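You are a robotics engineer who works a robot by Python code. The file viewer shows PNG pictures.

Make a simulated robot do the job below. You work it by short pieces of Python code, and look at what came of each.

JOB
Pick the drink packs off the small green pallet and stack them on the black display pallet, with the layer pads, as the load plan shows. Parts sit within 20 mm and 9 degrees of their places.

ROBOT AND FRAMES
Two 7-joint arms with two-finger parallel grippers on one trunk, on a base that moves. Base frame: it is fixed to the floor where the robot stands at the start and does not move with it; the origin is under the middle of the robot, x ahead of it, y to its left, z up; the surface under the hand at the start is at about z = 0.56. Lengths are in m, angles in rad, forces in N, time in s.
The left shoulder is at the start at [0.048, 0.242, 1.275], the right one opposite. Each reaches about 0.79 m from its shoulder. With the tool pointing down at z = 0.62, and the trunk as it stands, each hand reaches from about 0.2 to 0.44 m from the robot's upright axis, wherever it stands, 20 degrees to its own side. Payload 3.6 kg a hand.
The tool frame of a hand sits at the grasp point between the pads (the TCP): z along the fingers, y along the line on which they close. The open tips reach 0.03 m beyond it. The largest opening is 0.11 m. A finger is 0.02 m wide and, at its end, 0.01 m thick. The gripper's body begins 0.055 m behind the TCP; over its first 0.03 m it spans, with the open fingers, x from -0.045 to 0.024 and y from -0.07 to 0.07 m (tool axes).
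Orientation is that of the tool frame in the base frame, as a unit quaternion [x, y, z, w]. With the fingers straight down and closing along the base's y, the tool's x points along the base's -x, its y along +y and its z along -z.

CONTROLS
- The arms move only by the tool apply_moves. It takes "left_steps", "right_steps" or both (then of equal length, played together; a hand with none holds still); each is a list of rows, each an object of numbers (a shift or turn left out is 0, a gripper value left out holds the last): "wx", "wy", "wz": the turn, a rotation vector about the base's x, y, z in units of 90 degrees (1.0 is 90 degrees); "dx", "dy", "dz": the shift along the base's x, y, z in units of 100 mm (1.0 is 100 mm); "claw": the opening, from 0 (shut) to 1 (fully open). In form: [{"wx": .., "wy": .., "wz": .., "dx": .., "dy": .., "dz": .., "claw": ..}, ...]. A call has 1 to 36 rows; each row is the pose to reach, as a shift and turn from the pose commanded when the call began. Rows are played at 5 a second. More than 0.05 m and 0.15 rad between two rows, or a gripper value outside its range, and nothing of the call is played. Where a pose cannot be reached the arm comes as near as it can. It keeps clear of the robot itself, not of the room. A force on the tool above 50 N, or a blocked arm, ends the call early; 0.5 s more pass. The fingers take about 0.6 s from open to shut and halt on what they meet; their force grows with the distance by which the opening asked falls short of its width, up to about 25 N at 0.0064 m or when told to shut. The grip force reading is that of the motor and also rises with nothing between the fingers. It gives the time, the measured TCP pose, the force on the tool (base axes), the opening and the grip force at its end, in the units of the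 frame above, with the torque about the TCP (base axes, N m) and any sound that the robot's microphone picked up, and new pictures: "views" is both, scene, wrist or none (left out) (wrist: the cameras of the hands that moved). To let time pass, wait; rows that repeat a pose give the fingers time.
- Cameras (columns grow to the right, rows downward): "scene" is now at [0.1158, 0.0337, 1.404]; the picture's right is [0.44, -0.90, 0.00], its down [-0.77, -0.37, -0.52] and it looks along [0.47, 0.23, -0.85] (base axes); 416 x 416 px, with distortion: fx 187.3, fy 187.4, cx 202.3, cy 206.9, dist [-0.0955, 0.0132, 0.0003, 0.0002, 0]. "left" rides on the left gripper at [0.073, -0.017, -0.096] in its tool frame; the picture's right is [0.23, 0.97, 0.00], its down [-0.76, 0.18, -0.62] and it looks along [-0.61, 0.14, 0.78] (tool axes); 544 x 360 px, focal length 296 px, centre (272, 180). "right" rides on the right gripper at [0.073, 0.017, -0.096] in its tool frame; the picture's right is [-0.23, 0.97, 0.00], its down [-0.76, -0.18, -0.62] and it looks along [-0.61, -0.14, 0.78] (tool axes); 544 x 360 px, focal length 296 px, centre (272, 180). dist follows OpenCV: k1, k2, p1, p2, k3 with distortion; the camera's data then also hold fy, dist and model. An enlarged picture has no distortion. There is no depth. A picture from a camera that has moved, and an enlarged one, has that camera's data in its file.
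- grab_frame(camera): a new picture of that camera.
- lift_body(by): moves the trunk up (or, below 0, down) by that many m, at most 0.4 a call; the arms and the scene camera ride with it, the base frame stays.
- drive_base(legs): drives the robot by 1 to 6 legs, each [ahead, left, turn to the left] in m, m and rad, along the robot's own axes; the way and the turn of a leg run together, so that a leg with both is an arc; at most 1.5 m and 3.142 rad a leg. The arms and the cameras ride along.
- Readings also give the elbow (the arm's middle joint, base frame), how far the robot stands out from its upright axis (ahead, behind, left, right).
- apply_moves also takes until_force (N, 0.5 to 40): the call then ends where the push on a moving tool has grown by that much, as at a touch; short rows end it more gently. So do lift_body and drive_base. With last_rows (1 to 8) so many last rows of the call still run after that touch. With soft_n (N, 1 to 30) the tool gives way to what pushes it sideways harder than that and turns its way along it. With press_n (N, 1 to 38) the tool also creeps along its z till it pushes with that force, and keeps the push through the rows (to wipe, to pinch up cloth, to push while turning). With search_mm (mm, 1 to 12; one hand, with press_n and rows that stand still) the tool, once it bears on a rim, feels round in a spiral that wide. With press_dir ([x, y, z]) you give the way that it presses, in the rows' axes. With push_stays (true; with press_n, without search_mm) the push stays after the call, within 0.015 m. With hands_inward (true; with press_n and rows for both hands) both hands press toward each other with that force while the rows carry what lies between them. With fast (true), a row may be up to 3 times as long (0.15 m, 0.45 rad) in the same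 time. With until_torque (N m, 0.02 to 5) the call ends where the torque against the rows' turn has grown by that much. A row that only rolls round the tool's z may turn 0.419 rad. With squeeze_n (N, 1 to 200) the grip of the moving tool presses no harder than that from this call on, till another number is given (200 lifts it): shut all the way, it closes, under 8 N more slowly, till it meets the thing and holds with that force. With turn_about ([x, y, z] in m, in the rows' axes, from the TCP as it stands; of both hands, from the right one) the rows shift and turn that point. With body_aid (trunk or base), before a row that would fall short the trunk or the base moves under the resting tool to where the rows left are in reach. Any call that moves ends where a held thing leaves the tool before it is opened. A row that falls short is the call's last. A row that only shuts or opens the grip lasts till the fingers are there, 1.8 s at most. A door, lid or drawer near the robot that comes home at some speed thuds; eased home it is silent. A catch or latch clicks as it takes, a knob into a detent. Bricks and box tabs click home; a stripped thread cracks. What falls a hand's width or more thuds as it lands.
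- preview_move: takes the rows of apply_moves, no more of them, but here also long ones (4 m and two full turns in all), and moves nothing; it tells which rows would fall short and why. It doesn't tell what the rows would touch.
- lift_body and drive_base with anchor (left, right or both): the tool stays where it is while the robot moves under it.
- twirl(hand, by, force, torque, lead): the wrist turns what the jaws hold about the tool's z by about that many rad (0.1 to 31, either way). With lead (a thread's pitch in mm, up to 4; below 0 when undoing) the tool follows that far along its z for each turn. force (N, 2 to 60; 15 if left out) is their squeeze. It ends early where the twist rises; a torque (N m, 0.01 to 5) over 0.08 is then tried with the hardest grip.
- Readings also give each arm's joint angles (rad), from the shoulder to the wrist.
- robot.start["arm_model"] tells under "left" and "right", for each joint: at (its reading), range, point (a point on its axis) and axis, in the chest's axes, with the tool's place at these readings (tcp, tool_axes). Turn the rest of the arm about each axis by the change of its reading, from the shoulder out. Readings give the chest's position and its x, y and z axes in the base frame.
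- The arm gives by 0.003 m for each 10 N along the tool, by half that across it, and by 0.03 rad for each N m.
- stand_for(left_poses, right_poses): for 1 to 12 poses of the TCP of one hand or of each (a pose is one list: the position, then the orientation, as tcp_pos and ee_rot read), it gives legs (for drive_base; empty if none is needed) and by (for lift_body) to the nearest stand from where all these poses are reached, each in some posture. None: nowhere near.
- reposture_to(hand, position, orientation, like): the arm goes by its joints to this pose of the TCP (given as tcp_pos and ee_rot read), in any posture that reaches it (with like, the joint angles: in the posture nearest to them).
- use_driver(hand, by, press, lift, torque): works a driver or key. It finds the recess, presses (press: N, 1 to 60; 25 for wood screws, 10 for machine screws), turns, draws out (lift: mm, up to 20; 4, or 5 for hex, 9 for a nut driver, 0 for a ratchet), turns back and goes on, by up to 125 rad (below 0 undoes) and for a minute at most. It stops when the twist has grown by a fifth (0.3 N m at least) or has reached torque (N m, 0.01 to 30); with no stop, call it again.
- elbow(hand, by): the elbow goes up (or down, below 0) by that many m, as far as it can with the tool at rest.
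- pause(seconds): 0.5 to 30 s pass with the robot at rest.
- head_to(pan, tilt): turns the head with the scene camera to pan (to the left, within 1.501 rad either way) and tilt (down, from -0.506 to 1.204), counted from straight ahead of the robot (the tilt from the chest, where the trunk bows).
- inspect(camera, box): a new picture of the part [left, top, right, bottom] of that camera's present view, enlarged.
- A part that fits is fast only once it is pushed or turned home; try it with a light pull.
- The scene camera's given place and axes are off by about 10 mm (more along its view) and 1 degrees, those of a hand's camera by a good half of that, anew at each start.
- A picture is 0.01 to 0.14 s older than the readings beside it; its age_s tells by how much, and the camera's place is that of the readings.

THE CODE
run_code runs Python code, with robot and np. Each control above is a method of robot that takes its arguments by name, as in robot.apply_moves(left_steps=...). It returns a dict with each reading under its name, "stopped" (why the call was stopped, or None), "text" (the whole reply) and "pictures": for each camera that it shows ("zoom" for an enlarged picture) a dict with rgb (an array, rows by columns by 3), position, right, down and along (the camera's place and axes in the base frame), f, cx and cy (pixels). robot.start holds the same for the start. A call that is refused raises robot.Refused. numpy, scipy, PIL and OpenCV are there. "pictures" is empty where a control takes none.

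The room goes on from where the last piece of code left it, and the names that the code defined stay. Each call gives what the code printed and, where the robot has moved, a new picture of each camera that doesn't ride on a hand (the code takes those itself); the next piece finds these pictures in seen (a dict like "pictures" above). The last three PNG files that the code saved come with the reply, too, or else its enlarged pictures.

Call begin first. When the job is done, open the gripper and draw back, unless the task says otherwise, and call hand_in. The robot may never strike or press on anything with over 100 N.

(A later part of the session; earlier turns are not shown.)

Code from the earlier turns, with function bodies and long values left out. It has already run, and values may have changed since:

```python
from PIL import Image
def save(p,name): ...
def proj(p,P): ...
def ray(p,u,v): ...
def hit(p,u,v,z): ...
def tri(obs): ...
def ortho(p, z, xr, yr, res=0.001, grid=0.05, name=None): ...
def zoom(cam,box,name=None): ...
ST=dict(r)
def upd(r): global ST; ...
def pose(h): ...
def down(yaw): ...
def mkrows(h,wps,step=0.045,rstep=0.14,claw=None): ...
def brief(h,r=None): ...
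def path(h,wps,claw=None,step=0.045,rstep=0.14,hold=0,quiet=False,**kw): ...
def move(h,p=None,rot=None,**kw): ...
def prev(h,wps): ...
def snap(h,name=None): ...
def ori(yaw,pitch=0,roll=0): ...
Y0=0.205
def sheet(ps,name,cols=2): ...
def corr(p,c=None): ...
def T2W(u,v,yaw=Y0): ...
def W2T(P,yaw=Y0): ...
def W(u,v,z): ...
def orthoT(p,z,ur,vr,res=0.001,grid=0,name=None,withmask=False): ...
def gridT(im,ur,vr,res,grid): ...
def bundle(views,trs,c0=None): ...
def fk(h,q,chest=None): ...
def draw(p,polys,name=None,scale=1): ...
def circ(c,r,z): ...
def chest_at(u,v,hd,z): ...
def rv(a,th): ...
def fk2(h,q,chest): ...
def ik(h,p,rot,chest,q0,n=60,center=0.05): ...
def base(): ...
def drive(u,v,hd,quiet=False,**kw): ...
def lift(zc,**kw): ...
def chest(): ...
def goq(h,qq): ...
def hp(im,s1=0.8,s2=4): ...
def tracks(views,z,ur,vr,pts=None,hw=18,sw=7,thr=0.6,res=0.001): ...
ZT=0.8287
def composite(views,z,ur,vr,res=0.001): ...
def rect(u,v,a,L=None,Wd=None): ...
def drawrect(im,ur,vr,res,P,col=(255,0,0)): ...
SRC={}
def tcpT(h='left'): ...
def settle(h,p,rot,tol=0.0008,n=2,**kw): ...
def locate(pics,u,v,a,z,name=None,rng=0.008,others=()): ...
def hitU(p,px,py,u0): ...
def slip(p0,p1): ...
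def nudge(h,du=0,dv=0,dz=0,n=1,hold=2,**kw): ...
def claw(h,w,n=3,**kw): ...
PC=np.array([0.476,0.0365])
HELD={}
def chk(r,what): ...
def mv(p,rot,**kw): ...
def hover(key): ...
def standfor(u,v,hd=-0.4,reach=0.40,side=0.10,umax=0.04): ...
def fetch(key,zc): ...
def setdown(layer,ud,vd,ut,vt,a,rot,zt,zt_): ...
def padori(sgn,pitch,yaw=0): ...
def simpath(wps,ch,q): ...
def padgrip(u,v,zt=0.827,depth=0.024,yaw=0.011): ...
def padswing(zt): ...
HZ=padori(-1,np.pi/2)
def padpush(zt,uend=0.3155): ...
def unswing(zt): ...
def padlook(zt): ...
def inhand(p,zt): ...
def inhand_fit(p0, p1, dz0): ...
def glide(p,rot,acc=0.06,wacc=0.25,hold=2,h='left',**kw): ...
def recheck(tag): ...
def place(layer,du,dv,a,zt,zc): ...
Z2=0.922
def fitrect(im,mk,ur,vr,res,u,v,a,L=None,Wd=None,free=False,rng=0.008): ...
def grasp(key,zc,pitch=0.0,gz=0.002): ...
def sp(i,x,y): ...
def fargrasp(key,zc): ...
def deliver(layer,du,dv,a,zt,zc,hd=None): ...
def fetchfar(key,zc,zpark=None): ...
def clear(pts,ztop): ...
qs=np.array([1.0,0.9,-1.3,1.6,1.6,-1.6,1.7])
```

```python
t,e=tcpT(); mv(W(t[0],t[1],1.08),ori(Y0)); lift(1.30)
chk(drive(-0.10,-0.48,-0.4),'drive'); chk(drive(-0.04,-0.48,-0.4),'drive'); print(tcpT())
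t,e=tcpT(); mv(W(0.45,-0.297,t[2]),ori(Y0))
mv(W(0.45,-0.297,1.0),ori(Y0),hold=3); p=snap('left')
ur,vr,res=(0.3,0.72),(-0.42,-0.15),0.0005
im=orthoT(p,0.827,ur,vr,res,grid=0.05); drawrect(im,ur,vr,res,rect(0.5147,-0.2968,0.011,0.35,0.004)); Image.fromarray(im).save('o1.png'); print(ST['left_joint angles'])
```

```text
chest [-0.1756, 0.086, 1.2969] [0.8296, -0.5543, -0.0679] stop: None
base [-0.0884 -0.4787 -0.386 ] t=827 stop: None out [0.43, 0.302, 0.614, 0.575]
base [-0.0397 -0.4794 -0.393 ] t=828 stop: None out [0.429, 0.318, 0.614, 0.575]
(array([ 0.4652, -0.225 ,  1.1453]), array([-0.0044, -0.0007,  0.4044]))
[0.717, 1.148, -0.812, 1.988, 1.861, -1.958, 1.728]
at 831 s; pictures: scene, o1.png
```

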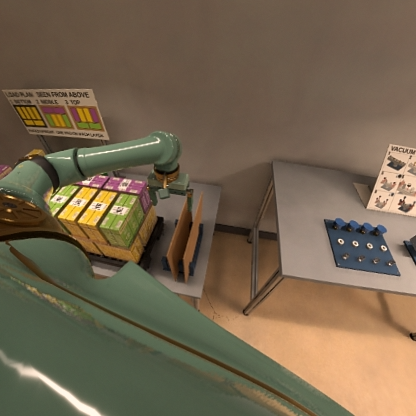

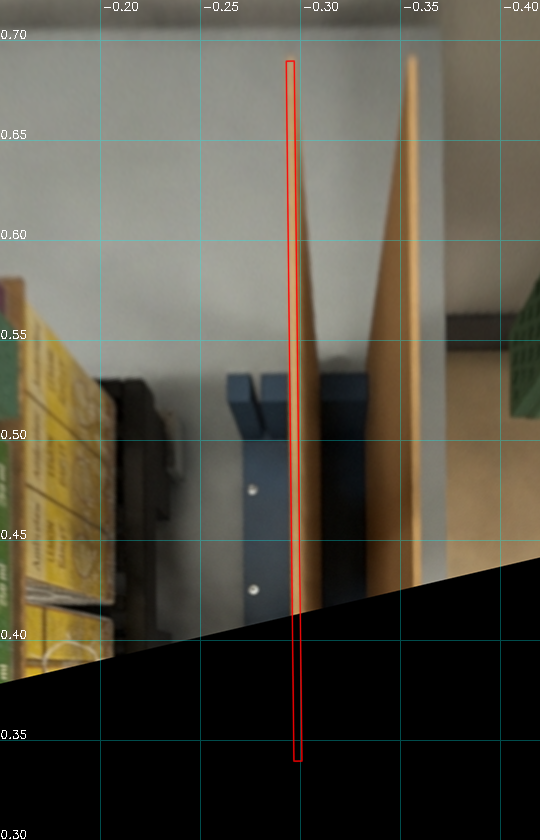

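```python
print(W2T(np.array(ST['left_elbow'])))
r=upd(robot.elbow(hand='left',by=0.08)); print(W2T(np.array(ST['left_elbow'])),ST['left_joint angles'],r['stopped'])
q,e,er,pts=ik('left',W(0.5147,-0.2968,0.833),ori(Y0),chest(),np.array(ST['left_joint angles']),center=0); cl=clear(pts,0.922); print('clear',cl,W2T(pts[3]))
assert cl>0.07
padgrip(0.5147,-0.2968); print(HELD['depth'],HELD['du'])
```

```text
[ 0.2938 -0.0612  1.1903]
[ 0.3147 -0.0543  1.2676] [1.449, 1.243, -1.691, 1.993, 1.854, -1.578, 1.634] None
clear 0.1185043791560515 [ 0.3489 -0.1277  1.1894]
left t=841 pos [ 0.5665 -0.1866  0.8331] rpy [-0.1  0.1 12.4] F [0.7, -1.5, -0.1] M [-0.24, -0.07, -0.07] w 0.0032 g 24.9 stop: None
[ 0.5167 -0.298   0.8331] [-0.0018  0.0022  0.0115]
left t=845 pos [ 0.5642 -0.187   0.9142] rpy [ 0.3 -0.3 12.3] F [0.3, -0.6, 0.8] M [-0.02, 0.03, -0.03] w 0.0032 g 24.9 stop: None
[0.24, -0.4, -0.7]
left t=848 pos [ 0.5624 -0.1839  1.1387] rpy [-0.2  0.  12.3] F [-0.3, 0.4, -0.2] M [0.01, -0.01, -0.01] w 0.0032 g 24.9 stop: None
0.023900000000000032 -0.0019524156920680547
at 848 s; pictures: scene, l.png
```

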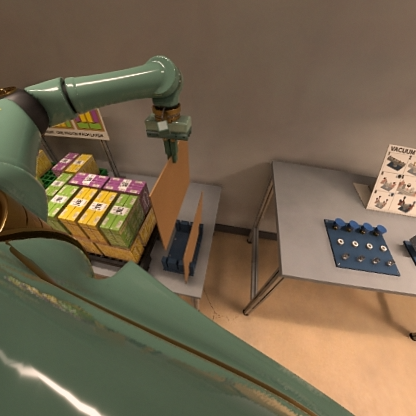

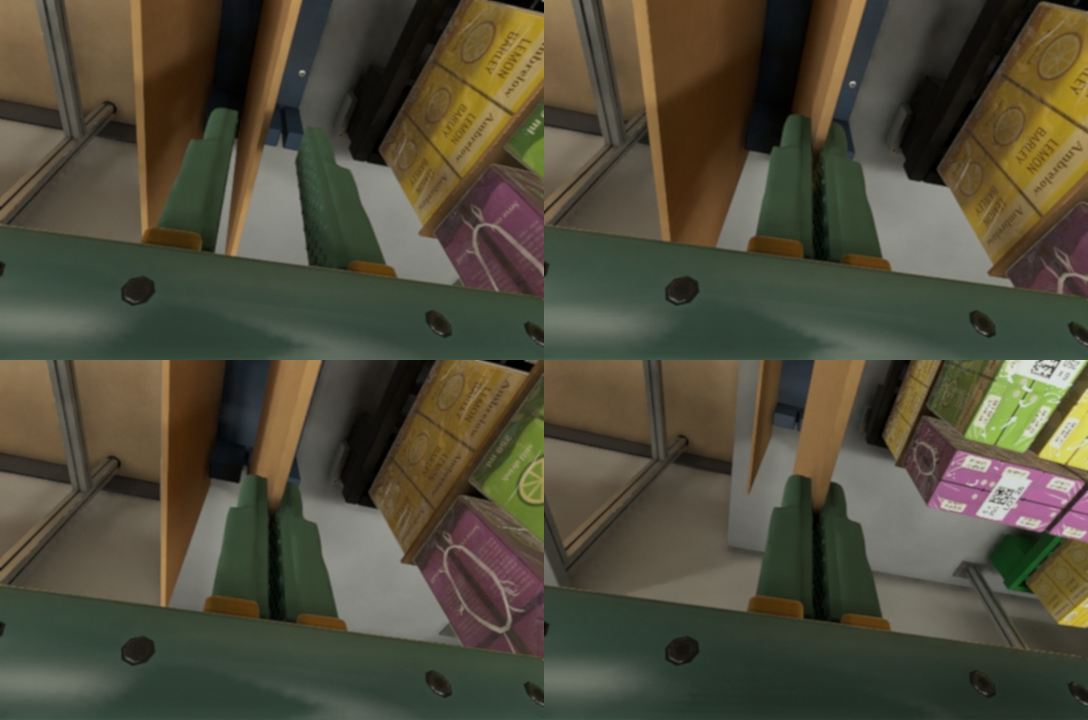

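```python
chk(lift(1.39),'lift'); t,e=tcpT(); mv(W(t[0],t[1],1.275),ori(Y0+0.011),step=0.02)
chk(drive(-0.31,-0.13,-0.4),'drive'); print(tcpT())
padswing(Z2)
vl=PC[1]-0.001
def padlay(zt,ul=0.311):
    mv(W(ul,vl,zt+0.03),HZ,step=0.02); settle('left',W(ul,vl,zt+0.03),HZ); print(tcpT()[0]); h4=snap('left')
    r=move('left',W(ul,vl,zt+0.002),HZ,step=0.003,hold=3,until_force=3); print(tcpT()[0]); h5=snap('left')
    sheet([h4,h5],'l.png')
padlay(Z2); z1=zoom('scene',[130,130,280,280],'z1.png')
```

```text
chest [0.067, -0.4791, 1.3863] [0.9825, -0.184, -0.0283] stop: None
base [-0.3067 -0.1324 -0.39  ] t=854 stop: None out [0.497, 0.313, 0.574, 0.575]
(array([0.2492, 0.0497, 1.2768]), array([0.0042, 0.0016, 0.0075]))
every row is in reach
left t=863 pos [0.3044 0.0981 1.0931] rpy [ 89.9   0.5 -78.5] F [0.2, -0.2, 0.1] M [-0.02, 0.09, 0.04] w 0.0032 g 25.2 stop: None
[0.7, 1.007, -1.386, 1.745, -0.323, -1.508, 0.93]
[0.3108 0.0344 0.9521]
left t=870 pos [0.298  0.0976 0.9261] rpy [ 89.9  -0.1 -78. ] F [-0.2, 1.4, 2.0] M [0.02, -0.05, 0.01] w 0.0032 g 24.6 stop: stopped in row 11 (left hand): the force on the tool changed by as much as was asked; the commanded pose now lies on the row's line, as far along as the tool got
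[0.3116 0.0349 0.9261]
at 870 s; pictures: scene, l.png, z1.png
```

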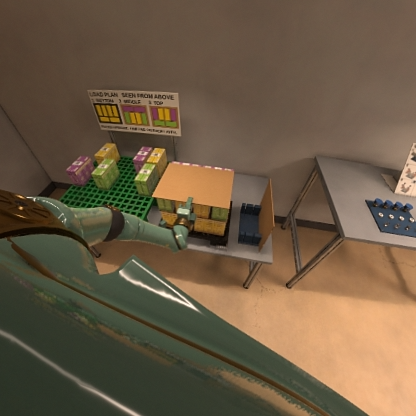

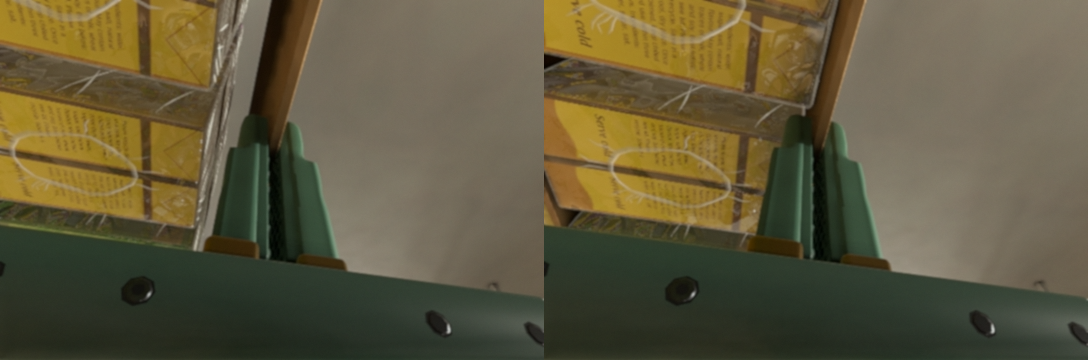

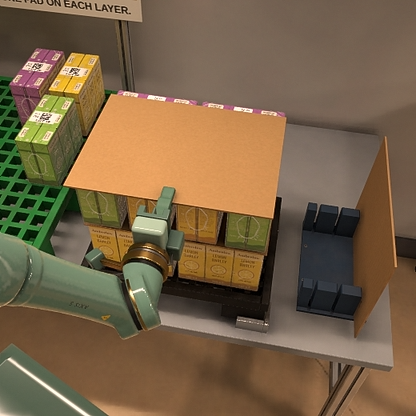

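```python
padpush(0.923,uend=0.3145); HELD.clear()
unswing(Z2); chk(drive(-0.15,-0.08,-0.4),'drive'); ps=padlook(Z2); print(ST['left_joint angles'])
```

```text
left t=879 pos [0.2992 0.0997 0.9309] rpy [ 90.2   0.  -78.2] F [-0.5, 0.2, 0.5] M [0.01, -0.01, 0.03] w 0.0 g 18.8 stop: None
[0.3132 0.0367 0.9309]
base [-0.1453 -0.0792 -0.392 ] t=890 stop: None out [0.476, 0.293, 0.585, 0.574]
[1.485, 0.717, -1.482, 1.609, 2.292, -1.997, 1.95]
at 892 s; pictures: scene, l.png, o1.png
```

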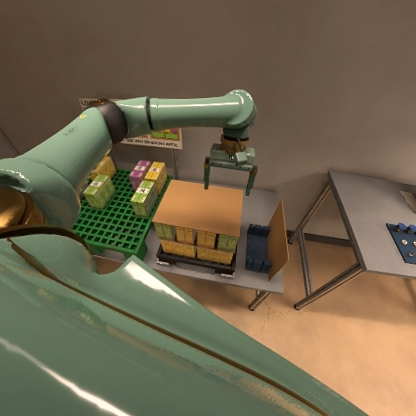

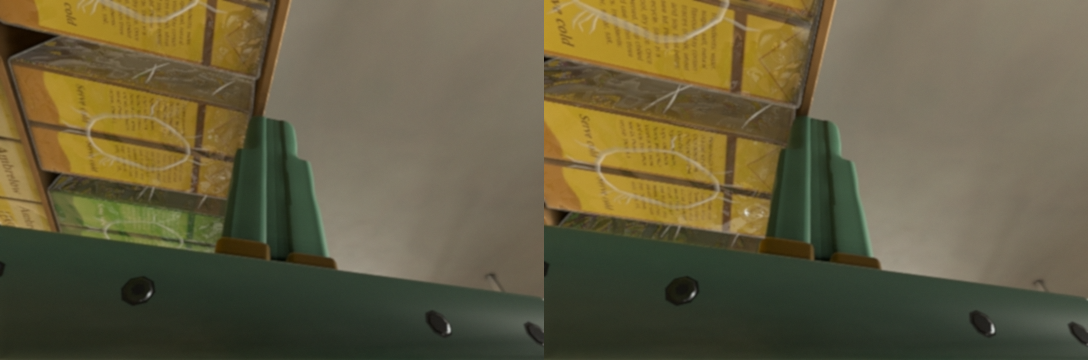

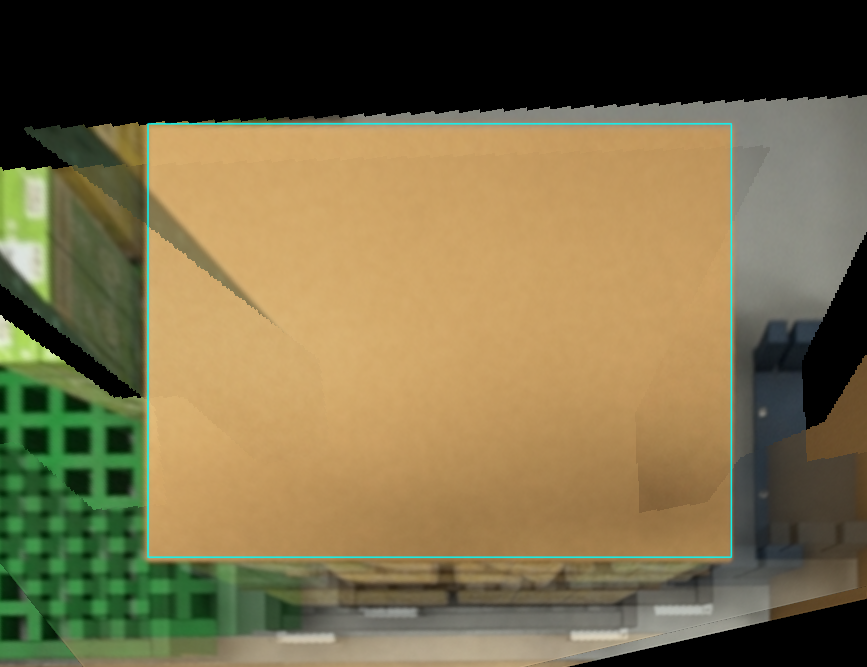

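```python
Z3=1.055; print(SRC.keys())
for cz,hd,(u,v),bu in ((1.34,-0.4,(0.589,0.379),0.04),(1.27,-0.8,(0.771,0.38),0.04),(1.30,-1.0,(0.771,0.38),0.04),(1.23,-0.8,(0.771,0.38),0.04)):
    sb=standfor(u,v,hd=hd,side=0.0 if hd<-0.5 else 0.1); print(cz,hd,sb)
    wps=[(W(u,v,1.0),ori(Y0)),(W(u,v,0.83),ori(Y0)),(W(u,v,1.0),ori(Y0)),(W(min(u,sb[0]+0.62),sb[1]+0.1,1.225),ori(Y0))]
    simpath(wps,chest_at(sb[0],sb[1],hd,cz),np.array([1.4,1.2,-1.5,1.6,2.0,-1.8,1.5]))
```

```text
dict_keys([(1, 0), (1, 3), (1, 5), (2, 0), (2, 1), (2, 4)])
1.34 -0.4 (0.04, np.float64(0.27557415656673434), -0.4)
   [0.589 0.379 1.   ] [ 1.25  0.95 -1.49  1.68  1.79 -1.61  1.63] err 0.0000 maxstep 0.25 elbow [0.4488 0.6221 1.2609]
   [0.589 0.379 0.83 ] [ 0.93  0.71 -1.45  1.21  1.5  -1.24  1.33] err 0.0000 maxstep 0.08 elbow [0.4311 0.5682 1.1719]
   [0.589 0.379 1.   ] [ 1.17  0.94 -1.38  1.68  1.78 -1.67  1.64] err 0.0000 maxstep 0.08 elbow [0.4444 0.6229 1.2483]
   [0.589  0.3756 1.225 ] [ 1.76  0.99 -1.47  1.77  2.42 -2.17  1.94] err 0.0000 maxstep 0.09 elbow [0.456  0.6274 1.363 ]
1.27 -0.8 (0.04, np.float64(0.24726478088296214), -0.8)
   [0.771 0.38  1.   ] [ 1.28  1.37 -1.36  1.21  2.06 -1.67  1.14] err 0.0000 maxstep 0.39 elbow [0.5252 0.5242 1.2409]
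   [0.771 0.38  0.83 ] [ 0.93  1.07 -1.32  0.77  1.97 -1.25  0.79] err 0.0000 maxstep 0.10 elbow [0.5307 0.4618 1.1591]
   [0.771 0.38  1.   ] [ 1.15  1.36 -1.21  1.21  2.04 -1.71  1.15] err 0.0000 maxstep 0.10 elbow [0.5242 0.5247 1.2339]
   [0.66   0.3473 1.225 ] [ 1.73  1.49 -1.18  1.72  2.83 -2.76  2.26] err 0.0070 maxstep 0.23 elbow [0.5072 0.5555 1.2841]
1.3 -1.0 (0.04, np.float64(0.291320391220305), -1.0)
   [0.771 0.38  1.   ] [ 1.16  1.6  -1.47  1.31  2.09 -1.42  1.1 ] err 0.0000 maxstep 0.40 elbow [0.5451 0.53   1.2913]
   [0.771 0.38  0.83 ] [ 0.8   1.23 -1.49  0.83  2.17 -1.    0.74] err 0.0000 maxstep 0.10 elbow [0.5582 0.4566 1.2006]
   [0.771 0.38  1.   ] [ 0.98  1.6  -1.3   1.31  2.1  -1.41  1.1 ] err 0.0000 maxstep 0.10 elbow [0.5454 0.5296 1.2925]
   [0.66   0.3913 1.225 ] [ 0.97  2.05 -0.81  1.86  2.54 -1.97  1.58] err 0.0000 maxstep 0.11 elbow [0.4656 0.6048 1.3933]
1.23 -0.8 (0.04, np.float64(0.24726478088296214), -0.8)
   [0.771 0.38  1.   ] [ 1.38  1.39 -1.36  1.24  2.11 -1.81  1.21] err 0.0000 maxstep 0.36 elbow [0.5236 0.5287 1.2118]
   [0.771 0.38  0.83 ] [ 1.01  1.18 -1.37  0.94  1.98 -1.31  0.89] err 0.0000 maxstep 0.08 elbow [0.5322 0.4845 1.1459]
   [0.771 0.38  1.   ] [ 1.27  1.38 -1.23  1.24  2.1  -1.84  1.22] err 0.0000 maxstep 0.08 elbow [0.5232 0.5288 1.2063]
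   [0.66   0.3473 1.225 ] [ 2.66  1.41 -2.1   1.64  2.83 -2.74  2.22] err 0.0306 maxstep 0.67 elbow [0.5036 0.5527 1.284 ]
at 892 s; pictures: none, as the robot has not moved
```

```python
t,e=tcpT(); mv(W(t[0],t[1],1.22),ori(Y0)); lift(1.34)
fetch((1,0),1.225); print(ST['left_joint angles']); deliver(3,-0.088,-0.087,-np.pi/2,Z3,1.22); print(ST['left_joint angles'])
```

```text
chest [-0.112, -0.1113, 1.3389] [0.9816, -0.1855, -0.0455] stop: None
base [ 0.0334  0.2708 -0.391 ] t=900 stop: None out [0.515, 0.292, 0.546, 0.576]
pack (1, 0) [0.5899 0.3795 0.0111] [0.45 0.4  0.35 0.  ] map [0.5887 0.3792 0.0107]
 grip w 0.0746 du -0.0011 dz 0.0017 F [-0.43, -0.11, -15.75]
  hold ok off (0, 0, 0.99)
  hold ok up (0, 0, 0.89)
[1.887, 0.958, -1.702, 1.689, 2.398, -2.005, 1.792]
base [-0.1525 -0.1588 -0.389 ] t=930 stop: None out [0.519, 0.292, 0.551, 0.573]
  hold ok after drive (0, 0, 0.94)
  hold ok over place (0, 0, 0.91)
  hold ok low (0, 0, 0.9)
 down at [ 0.387  -0.0515  1.0591] top 1.0574 F [0.27, 1.65, -0.64] M [0.03, 0.0, 0.03]
 opened 0.0809 [1.1, 0.4, -0.5]
 placed: off mm [-2.6 -1.1] deg 0.1 [0.31 0.21 0.42 0.25] t=957
[1.536, 1.065, -1.384, 1.794, 2.281, -2.152, 0.295]
at 957 s; pictures: scene, o1.png, o2.png
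```

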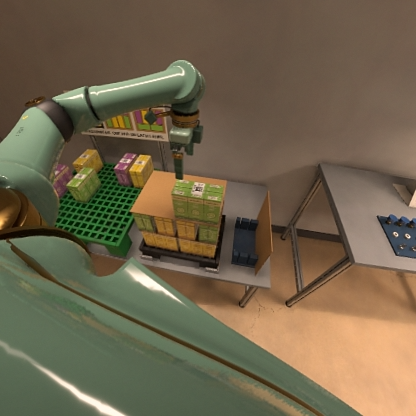

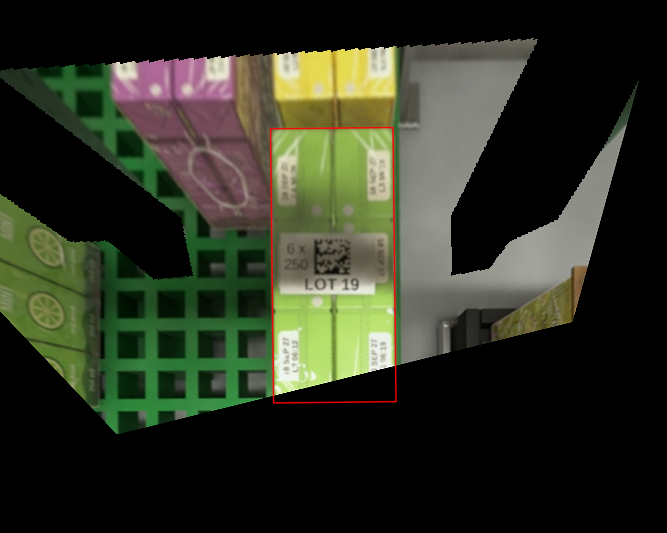

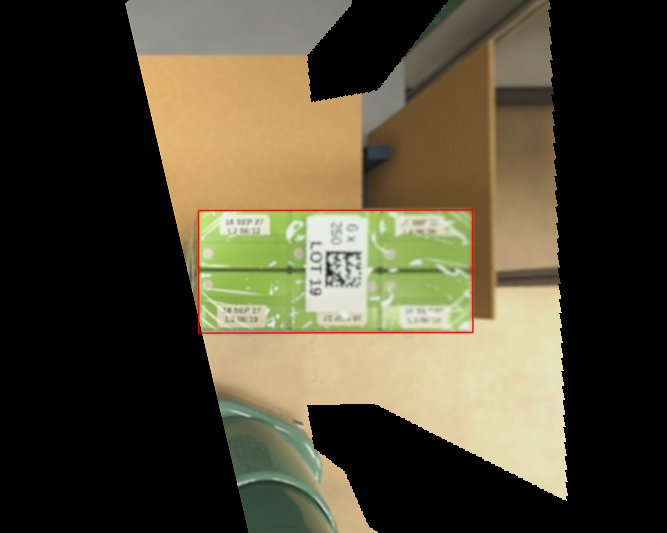

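```python
Z3=1.0565
fetch((1,3),1.235); deliver(3,-0.088,0.089,-np.pi/2,Z3,1.225)
```

```text
base [ 0.044   0.5544 -0.405 ] t=966 stop: None out [0.514, 0.282, 0.546, 0.575]
pack (1, 3) [0.5871 0.6667 0.0006] [0.41 0.57 0.41 0.  ] map [0.5867 0.667  0.    ]
 grip w 0.0747 du 0.0011 dz 0.0030 F [0.03, 0.08, -15.8]
  hold ok off (0, 0, 1.0)
  hold ok up (0, 0, 0.93)
base [-0.1522  0.024  -0.404 ] t=1000 stop: None out [0.505, 0.285, 0.558, 0.574]
  hold ok after drive (0, 0, 0.95)
  hold ok over place (0, 0, 0.95)
  hold ok low (0, 0, 0.95)
 down at [0.3887 0.1268 1.0591] top 1.0561 F [2.64, -0.9, -0.83] M [0.34, -0.14, -0.02]
 opened 0.0804 [0.2, -1.5, -0.5]
 placed: off mm [-2.5 -2.1] deg -0.2 [0.21 0.15 0.57 0.25] t=1030
at 1030 s; pictures: scene, o1.png, o2.png
```

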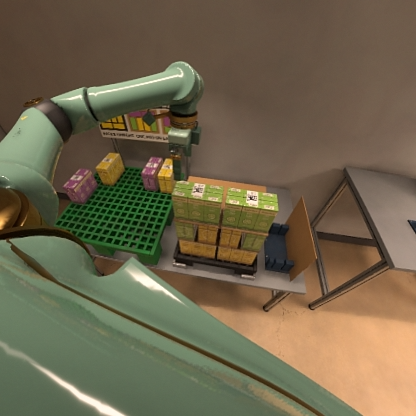

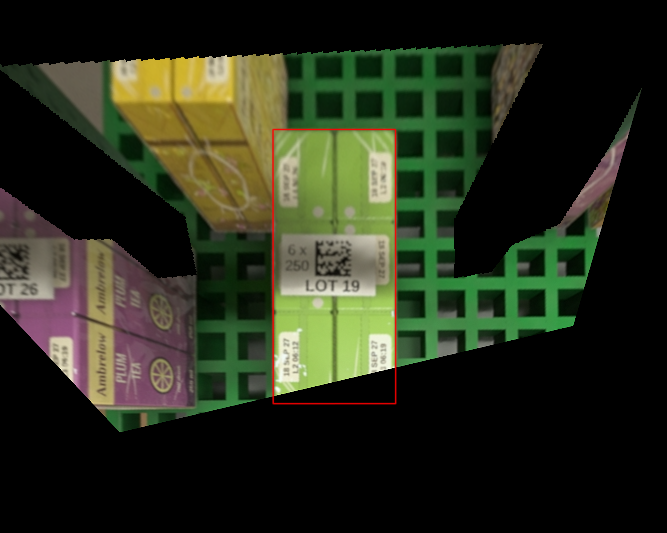

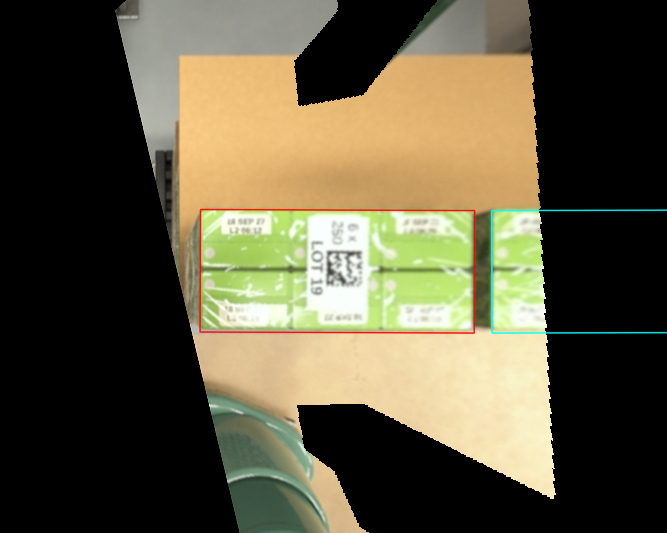

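```python
_sf=standfor
def standfor(u,v,**kw):
    a_,b_,c_=_sf(u,v,**kw); return a_,min(b_,0.67),c_
fetch((1,5),1.235); deliver(3,0.043,-0.1365,0,Z3,1.225)
```

```text
base [ 0.0426  0.6791 -0.391 ] t=1039 stop: None out [0.508, 0.277, 0.55, 0.575]
pack (1, 5) [0.5853 0.8611 0.0147] [0.17 0.61 0.56 0.  ] map [ 0.5856  0.8583 -0.0089]
 grip w 0.0747 du 0.0011 dz 0.0021 F [0.0, 0.16, -15.85]
  hold ok off (0, 0, 1.0)
  hold ok up (0, 0, 0.94)
base [-0.0318 -0.2157 -0.398 ] t=1077 stop: None out [0.487, 0.307, 0.583, 0.573]
  hold ok after drive (0, 0, 0.98)
  hold ok over place (0, 0, 0.99)
  hold ok low (0, 0, 0.98)
 down at [ 0.5172 -0.0999  1.0596] top 1.0575 F [1.18, 2.41, -0.92] M [-0.01, 0.15, -0.01]
 opened 0.0807 [-0.4, -0.3, -0.3]
 placed: off mm [-1.3  1.5] deg 1.0 [0.12 0.17 0.31 0.46] t=1102
at 1102 s; pictures: scene, o1.png, o2.png
```

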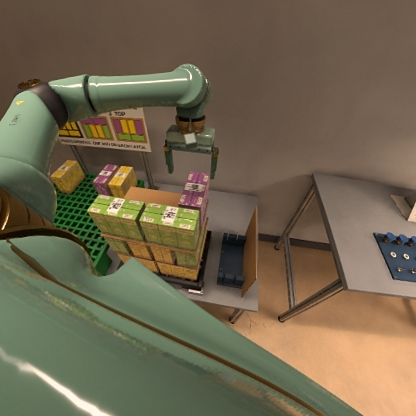

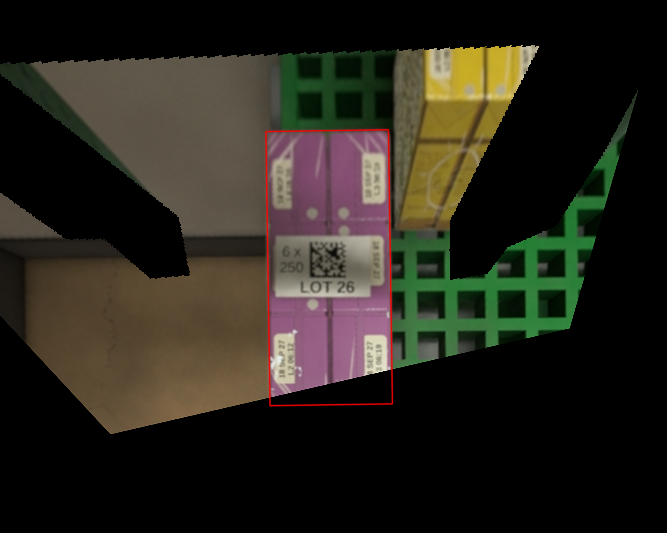

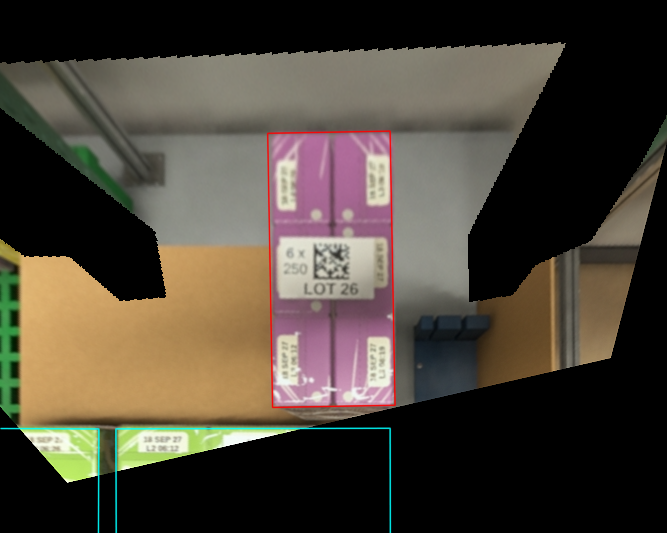

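```python
def fetchtop(key):
    t,e=tcpT(); b=base(); u,v,a=SRC[key]
    mv(W(t[0],t[1],1.22),ori(Y0+e[2]),hold=0)
    chk(drive(0.035,min(max(v-0.125,0.29),0.66),-0.8),'drive')
    t,e=tcpT(); mv(W(0.64,v,1.20),ori(Y0)); mv(W(0.66,v,1.08),ori(Y0)); chk(lift(1.23),'lift')
    tx=prev('left',[(W(u,v,0.92),ori(Y0)),(W(u,v,0.825),ori(Y0))]); assert tx.startswith('every'),tx
    hover(key); grasp(key,None); u,v,a=SRC[key]
    glide(W(u-0.14*np.cos(a),v-0.14*np.sin(a),ZT+0.022),ori(Y0+a),acc=0.03,until_force=7); recheck('near')
    chk(lift(1.37,anchor='left'),'lift'); recheck('trunk'); print(tcpT(),ST['left_joint angles'])
    t,e=tcpT(); glide(W(t[0],t[1],1.235),ori(Y0),acc=0.04); recheck('up'); print(ST['left_joint angles'])
fetchtop((2,4))
```

```text
base [ 0.046   0.6368 -0.812 ] t=1111 stop: None out [0.477, 0.299, 0.567, 0.574]
chest [-0.055, 0.6095, 1.2299] [0.8138, -0.5704, -0.1114] stop: None
pack (2, 4) [0.769  0.7636 0.    ] [0.63 0.49 0.35 0.  ] map [0.7686 0.7629 0.    ]
 grip w 0.0749 du 0.0010 dz 0.0010 F [0.03, -0.13, -15.85]
  hold ok off (0, 0, 1.0)
  hold ok near (0, 0, 0.94)
chest [-0.0753, 0.6274, 1.3705] [0.8184, -0.5736, -0.0341] stop: None
  hold ok trunk (0, 0, 0.94)
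(array([0.6284, 0.7634, 0.8507]), array([ 0.0084,  0.0032, -0.0027])) [0.508, 1.185, -1.244, 1.335, 1.567, -0.944, 1.25]
  hold ok up (0, 0, 1.0)
[0.85, 1.747, -0.738, 1.934, 2.351, -1.96, 1.705]
at 1145 s; pictures: scene, o1.png
```

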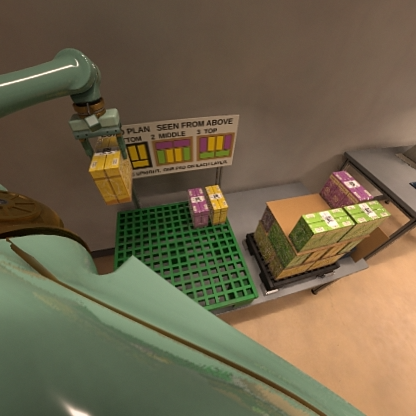

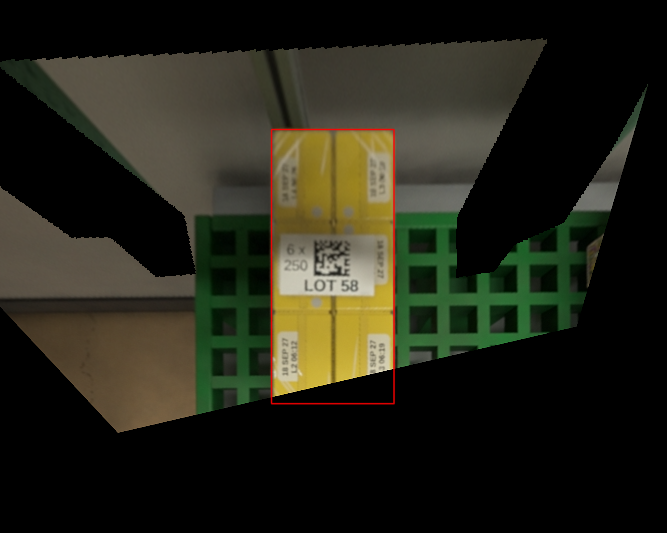

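```python
deliver(3,0.043,-0.0448,0,Z3,1.225); print(ST['left_joint angles'])
```

```text
base [-0.0929 -0.033  -0.811 ] t=1159 stop: None out [0.367, 0.306, 0.615, 0.573]
  hold ok after drive (0, 0, 0.96)
  hold ok over place (0, 0, 0.95)
  hold ok low (0, 0, 0.96)
 down at [ 0.5167 -0.0078  1.0579] top 1.0569 F [3.36, -0.01, -0.87] M [0.03, 0.07, -0.05]
 opened 0.0805 [-0.4, -0.4, 0.9]
 placed: off mm [-2.   1.6] deg 0.4 [0.18 0.58 0.37 0.44] t=1185
[0.817, 1.295, -0.654, 1.874, 2.269, -2.232, 2.079]
at 1185 s; pictures: scene, o2.png
```

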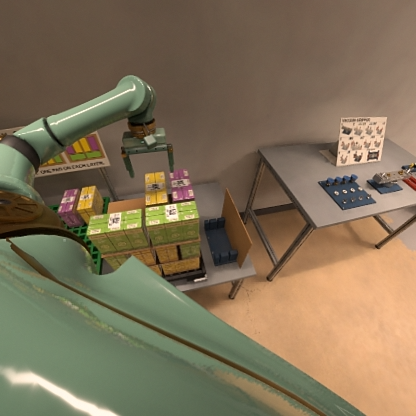

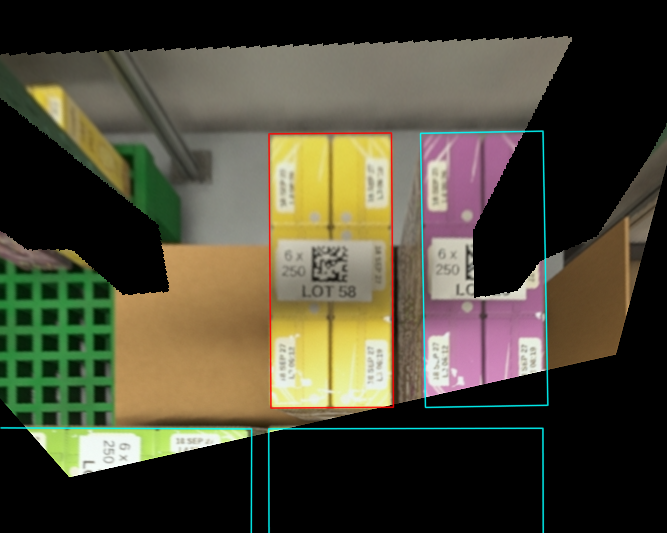

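```python
r=upd(robot.elbow(hand='left',by=0.04)); print(ST['left_joint angles'])
fetchtop((2,0)); deliver(3,0.043,0.0458,0,Z3,1.225)
```

```text
[1.176, 1.367, -1.098, 1.874, 2.236, -2.042, 1.972]
base [ 0.0367  0.2937 -0.81  ] t=1191 stop: None out [0.437, 0.319, 0.611, 0.574]
chest [0.0085, 0.2702, 1.2301] [0.8174, -0.5652, -0.1109] stop: None
pack (2, 0) [0.7709 0.3796 0.0319] [0.36 0.46 0.22 0.  ] map [0.7727 0.3791 0.0253]
 grip w 0.0746 du -0.0009 dz 0.0021 F [-0.32, 0.13, -15.72]
  hold ok off (0, 0, 1.0)
  hold ok near (0, 0, 0.92)
chest [-0.0126, 0.2862, 1.3668] [0.822, -0.5684, -0.0353] stop: None
  hold ok trunk (0, 0, 0.93)
(array([0.6282, 0.3762, 0.8498]), array([0.    , 0.    , 0.0234])) [0.41, 1.045, -0.942, 1.279, 1.491, -1.157, 1.318]
  hold ok up (0, 0, 0.98)
[0.867, 1.517, -0.614, 1.869, 2.403, -2.246, 1.96]
base [-0.0923  0.048  -0.808 ] t=1232 stop: None out [0.407, 0.319, 0.615, 0.573]
  hold ok after drive (0, 0, 0.95)
  hold ok over place (0, 0, 0.95)
  hold ok low (0, 0, 0.96)
 down at [0.5205 0.0815 1.0581] top 1.056 F [0.7, 1.71, -0.27] M [-0.32, -0.02, 0.11]
 opened 0.0808 [0.5, 0.6, 0.8]
 placed: off mm [-0.  -3.2] deg 0.5 [0.21 0.36 0.5  0.46] t=1258
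at 1258 s; pictures: scene, o1.png, o2.png
```

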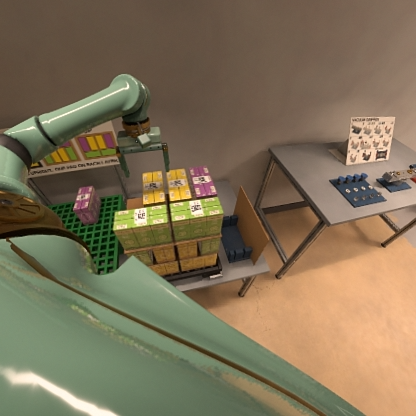

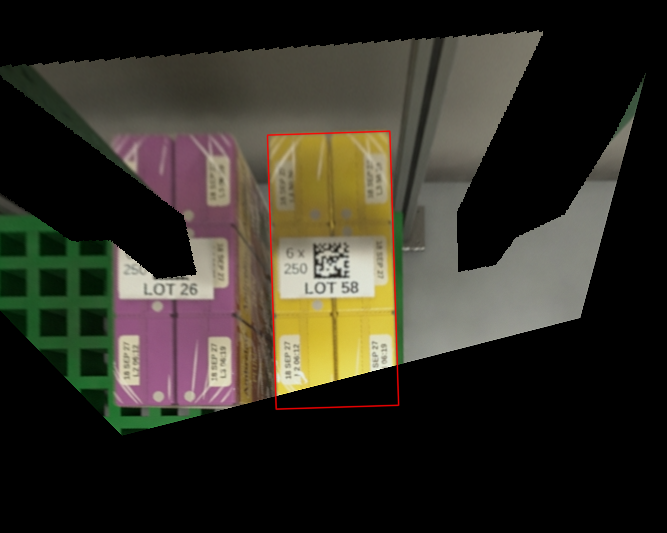

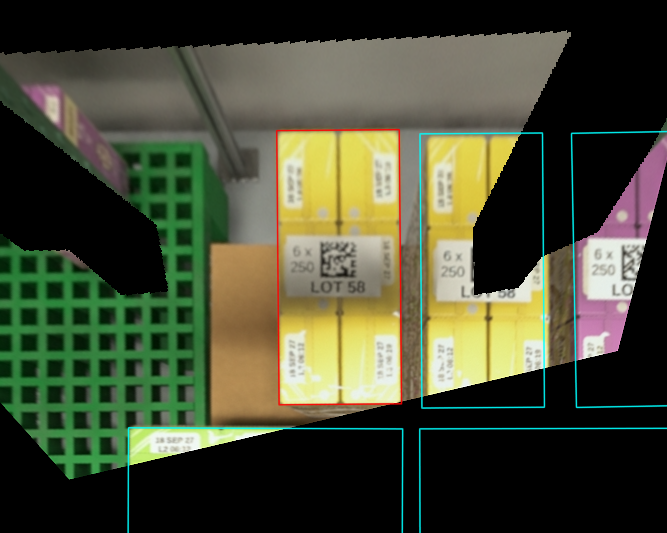

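```python
r=upd(robot.elbow(hand='left',by=0.04)); print(ST['left_joint angles'])
fetchtop((2,1)); deliver(3,0.043,0.1362,0,Z3,1.225)
```

```text
[1.216, 1.414, -1.145, 1.89, 2.243, -2.018, 1.944]
base [ 0.0355  0.3524 -0.803 ] t=1264 stop: None out [0.428, 0.326, 0.612, 0.574]
chest [-0.0048, 0.3284, 1.2328] [0.8229, -0.5577, -0.1089] stop: None
pack (2, 1) [0.7782 0.4767 0.0179] [0.51 0.43 0.08 0.  ] map [0.7721 0.4725 0.0132]
Traceback (most recent call last):
  File "code86", line 3, in <module>
    fetchtop((2,1)); deliver(3,0.043,0.1362,0,Z3,1.225)
    ~~~~~~~~^^^^^^^
  File "code83", line 8, in fetchtop
    hover(key); grasp(key,None); u,v,a=SRC[key]
    ~~~~~^^^^^
  File "code43", line 17, in hover
    assert np.abs(x-SRC[key])[:2].max()<0.004 and abs(x[2]-a)<0.04 and s[0]+s[1]>0.3
           ^^^^^^^^^^^^^^^^^^^^^^^^^^^^^^^^^^^^^^^^^^^^^^^^^^^^^^^^^^^^^^^^^^^^^^^^^
AssertionError
at 1270 s; pictures: scene, o1.png
```

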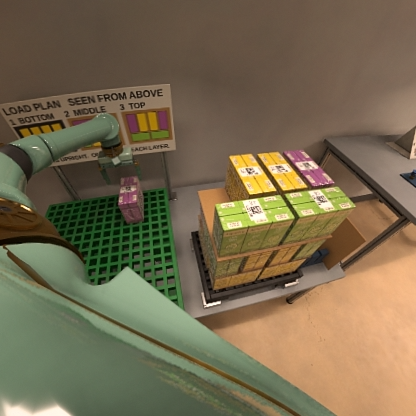

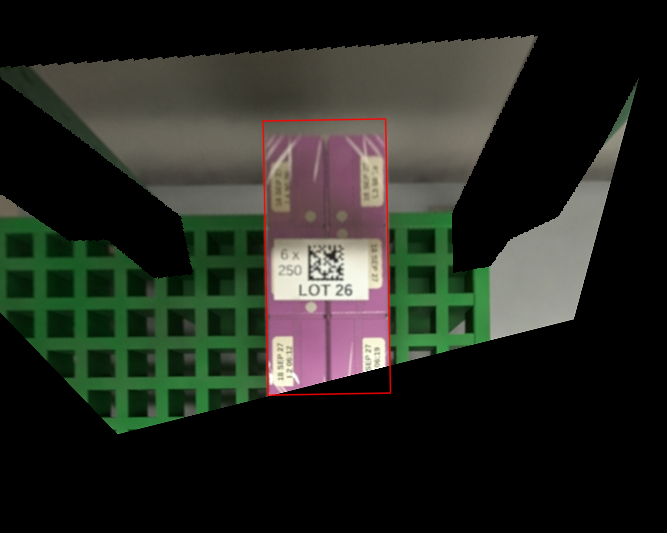

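```python
key=(2,1); SRC[key]=np.array([0.7695,0.4765,0.012])
grasp(key,None); u,v,a=SRC[key]; save(HELD['g0'],'l.png')
glide(W(u-0.14*np.cos(a),v-0.14*np.sin(a),ZT+0.022),ori(Y0+a),acc=0.03,until_force=7); recheck('near')
chk(lift(1.37,anchor='left'),'lift'); recheck('trunk')
t,e=tcpT(); glide(W(t[0],t[1],1.235),ori(Y0),acc=0.04); recheck('up'); print(ST['left_joint angles'],ST['left_moment'])
deliver(3,0.043,0.1362,0,Z3,1.225)
```

```text
grip w 0.0748 du -0.0018 dz 0.0026 F [-0.33, -0.17, -16.13]
  hold ok off (0, 0, 1.0)
  hold ok near (0, 0, 0.9)
chest [-0.0271, 0.3452, 1.3715] [0.8273, -0.5608, -0.0331] stop: None
  hold ok trunk (0, 0, 0.9)
  hold ok up (0, 0, 0.98)
[0.576, 1.709, -0.459, 1.873, 2.358, -1.976, 1.689] [-0.01, 0.02, 0.04]
base [-0.0836  0.138  -0.804 ] t=1304 stop: None out [0.385, 0.295, 0.616, 0.573]
  hold ok after drive (0, 0, 0.93)
  hold ok over place (0, 0, 0.93)
  hold ok low (0, 0, 0.95)
 down at [0.5212 0.1717 1.0589] top 1.0563 F [3.21, 0.1, -0.99] M [-0.04, -0.02, -0.03]
 opened 0.081 [0.0, 0.3, -1.0]
 placed: off mm [ 1.9 -0.9] deg 0.6 [0.48 0.46 0.3  0.55] t=1331
at 1331 s; pictures: scene, l.png, o2.png
```

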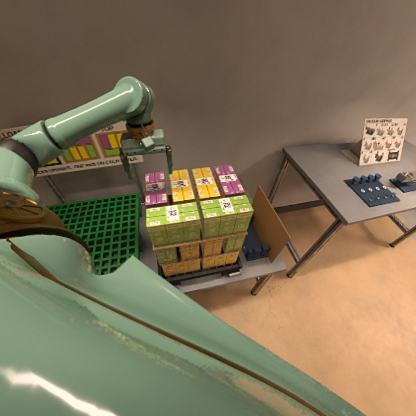

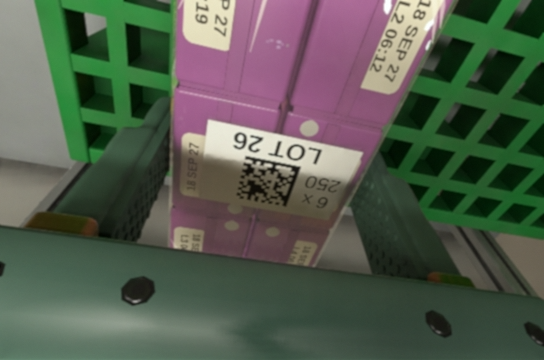

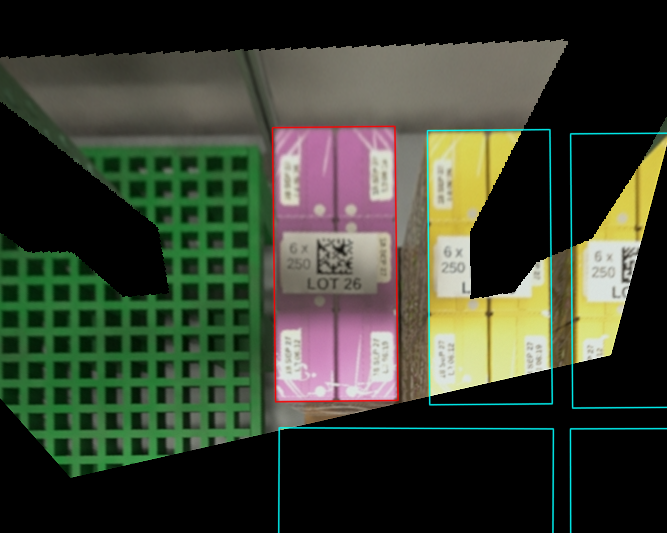

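```python
t,e=tcpT(); mv(W(t[0],t[1],1.22),ori(Y0)); chk(lift(1.48),'lift')
chk(drive(-0.15,-0.08,-0.4),'drive')
r=upd(robot.elbow(hand='left',by=0.04)); print(ST['left_joint angles'])
ps=[]
for u_,v_,pt in ((0.33,PC[1],0.15),(0.36,PC[1]-0.1,0.15),(0.38,PC[1]+0.08,0.1)):
    mv(W(u_,v_,Z3+0.25),ori(Y0,pt),hold=4); ps.append(snap('left'))
ur,vr,res=(0.28,0.68),(-0.22,0.3),0.0006
im,mk=composite(ps,Z3,ur,vr,res); im2=im.copy()
for du,dv,a in ((0.043,0.132,0),(0.043,0.044,0),(0.043,-0.044,0),(0.043,-0.132,0),(-0.0875,0.087,-np.pi/2),(-0.0875,-0.087,-np.pi/2)):
    x,s=fitrect(im,mk,ur,vr,res,PC[0]+du,PC[1]+dv,a); print('from plan mm',((x[:2]-PC-[du,dv])*1000).round(1),'deg %.1f'%np.degrees(x[2]-a)); drawrect(im2,ur,vr,res,rect(PC[0]+du,PC[1]+dv,a),(0,255,255))
Image.fromarray(im2).save('o1.png')
```

```text
chest [-0.1091, 0.1212, 1.4792] [0.8295, -0.5585, -0.0083] stop: None
base [-0.1473 -0.0837 -0.385 ] t=1337 stop: None out [0.431, 0.323, 0.609, 0.574]
[1.772, 1.379, -1.662, 1.89, 2.32, -2.032, 1.988]
from plan mm [1.6 4.3] deg 0.4
from plan mm [-0.6  0.3] deg 0.5
from plan mm [-3.4 -1.7] deg -0.0
from plan mm [-2.1 -3.3] deg 0.3
from plan mm [-1.9  0.7] deg -0.1
from plan mm [-1.9 -1.1] deg -0.2
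at 1344 s; pictures: scene, o1.png
```

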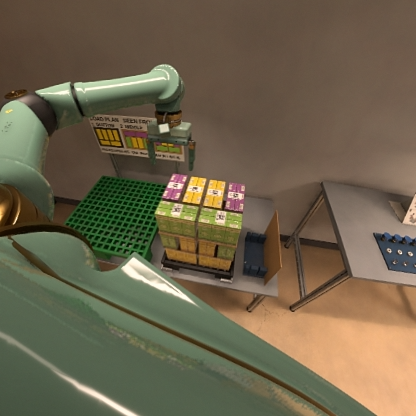

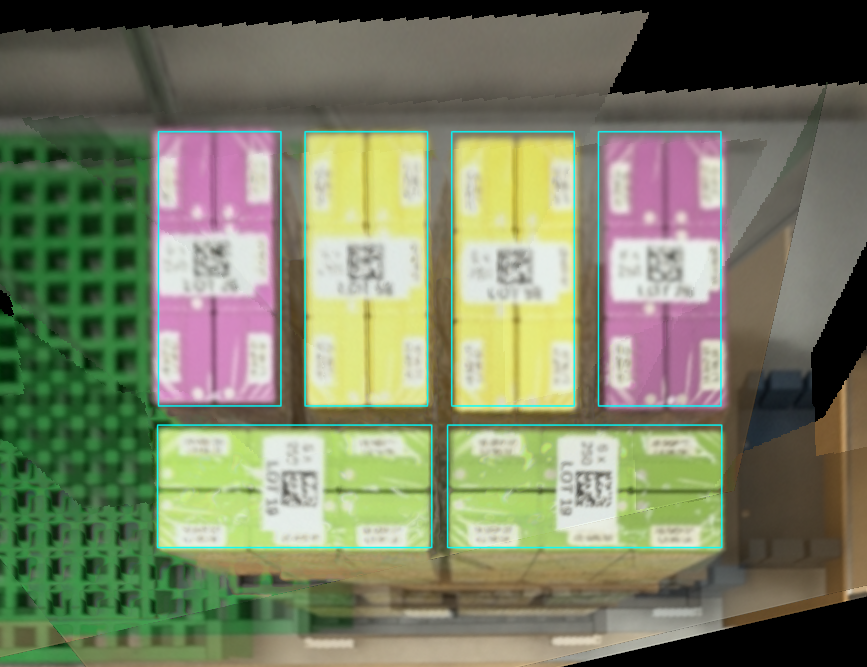

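```python
chk(drive(-0.12,-0.62,-0.4),'drive'); chk(drive(-0.04,-0.62,-0.4),'drive'); print(tcpT())
t,e=tcpT(); mv(W(0.45,-0.358,t[2]),ori(Y0)); mv(W(0.45,-0.358,1.2),ori(Y0)); chk(lift(1.34),'lift')
mv(W(0.45,-0.358,1.02),ori(Y0),hold=3); p=snap('left')
ur,vr,res=(0.3,0.72),(-0.45,-0.15),0.0005
im=orthoT(p,0.827,ur,vr,res,grid=0.05); drawrect(im,ur,vr,res,rect(0.5153,-0.358,0.011,0.35,0.004)); Image.fromarray(im).save('o1.png'); print(ST['left_joint angles'])
q,e,er,pts=ik('left',W(0.5153,-0.358,0.833),ori(Y0),chest(),np.array(ST['left_joint angles']),center=0); print('clear',clear(pts,1.057),W2T(pts[3]),e)
print(prev('left',[(W(0.5153,-0.358,0.95),ori(Y0)),(W(0.5153,-0.358,0.83),ori(Y0))]))
```

```text
base [-0.1302 -0.6114 -0.389 ] t=1347 stop: None out [0.491, 0.322, 0.581, 0.575]
base [-0.0406 -0.6229 -0.393 ] t=1349 stop: None out [0.492, 0.289, 0.582, 0.573]
(array([ 0.4947, -0.4233,  1.304 ]), array([ 0.002 ,  0.1003, -0.0064]))
chest [0.1044, -0.6189, 1.3394] [0.9815, -0.1862, -0.0452] stop: None
[0.876, 1.417, -1.19, 1.943, 1.78, -1.522, 1.377]
clear 0.09639120126353712 [ 0.3045 -0.2456  1.1864] 4.449557262054371e-16
every row is in reach
at 1356 s; pictures: scene, o1.png
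```

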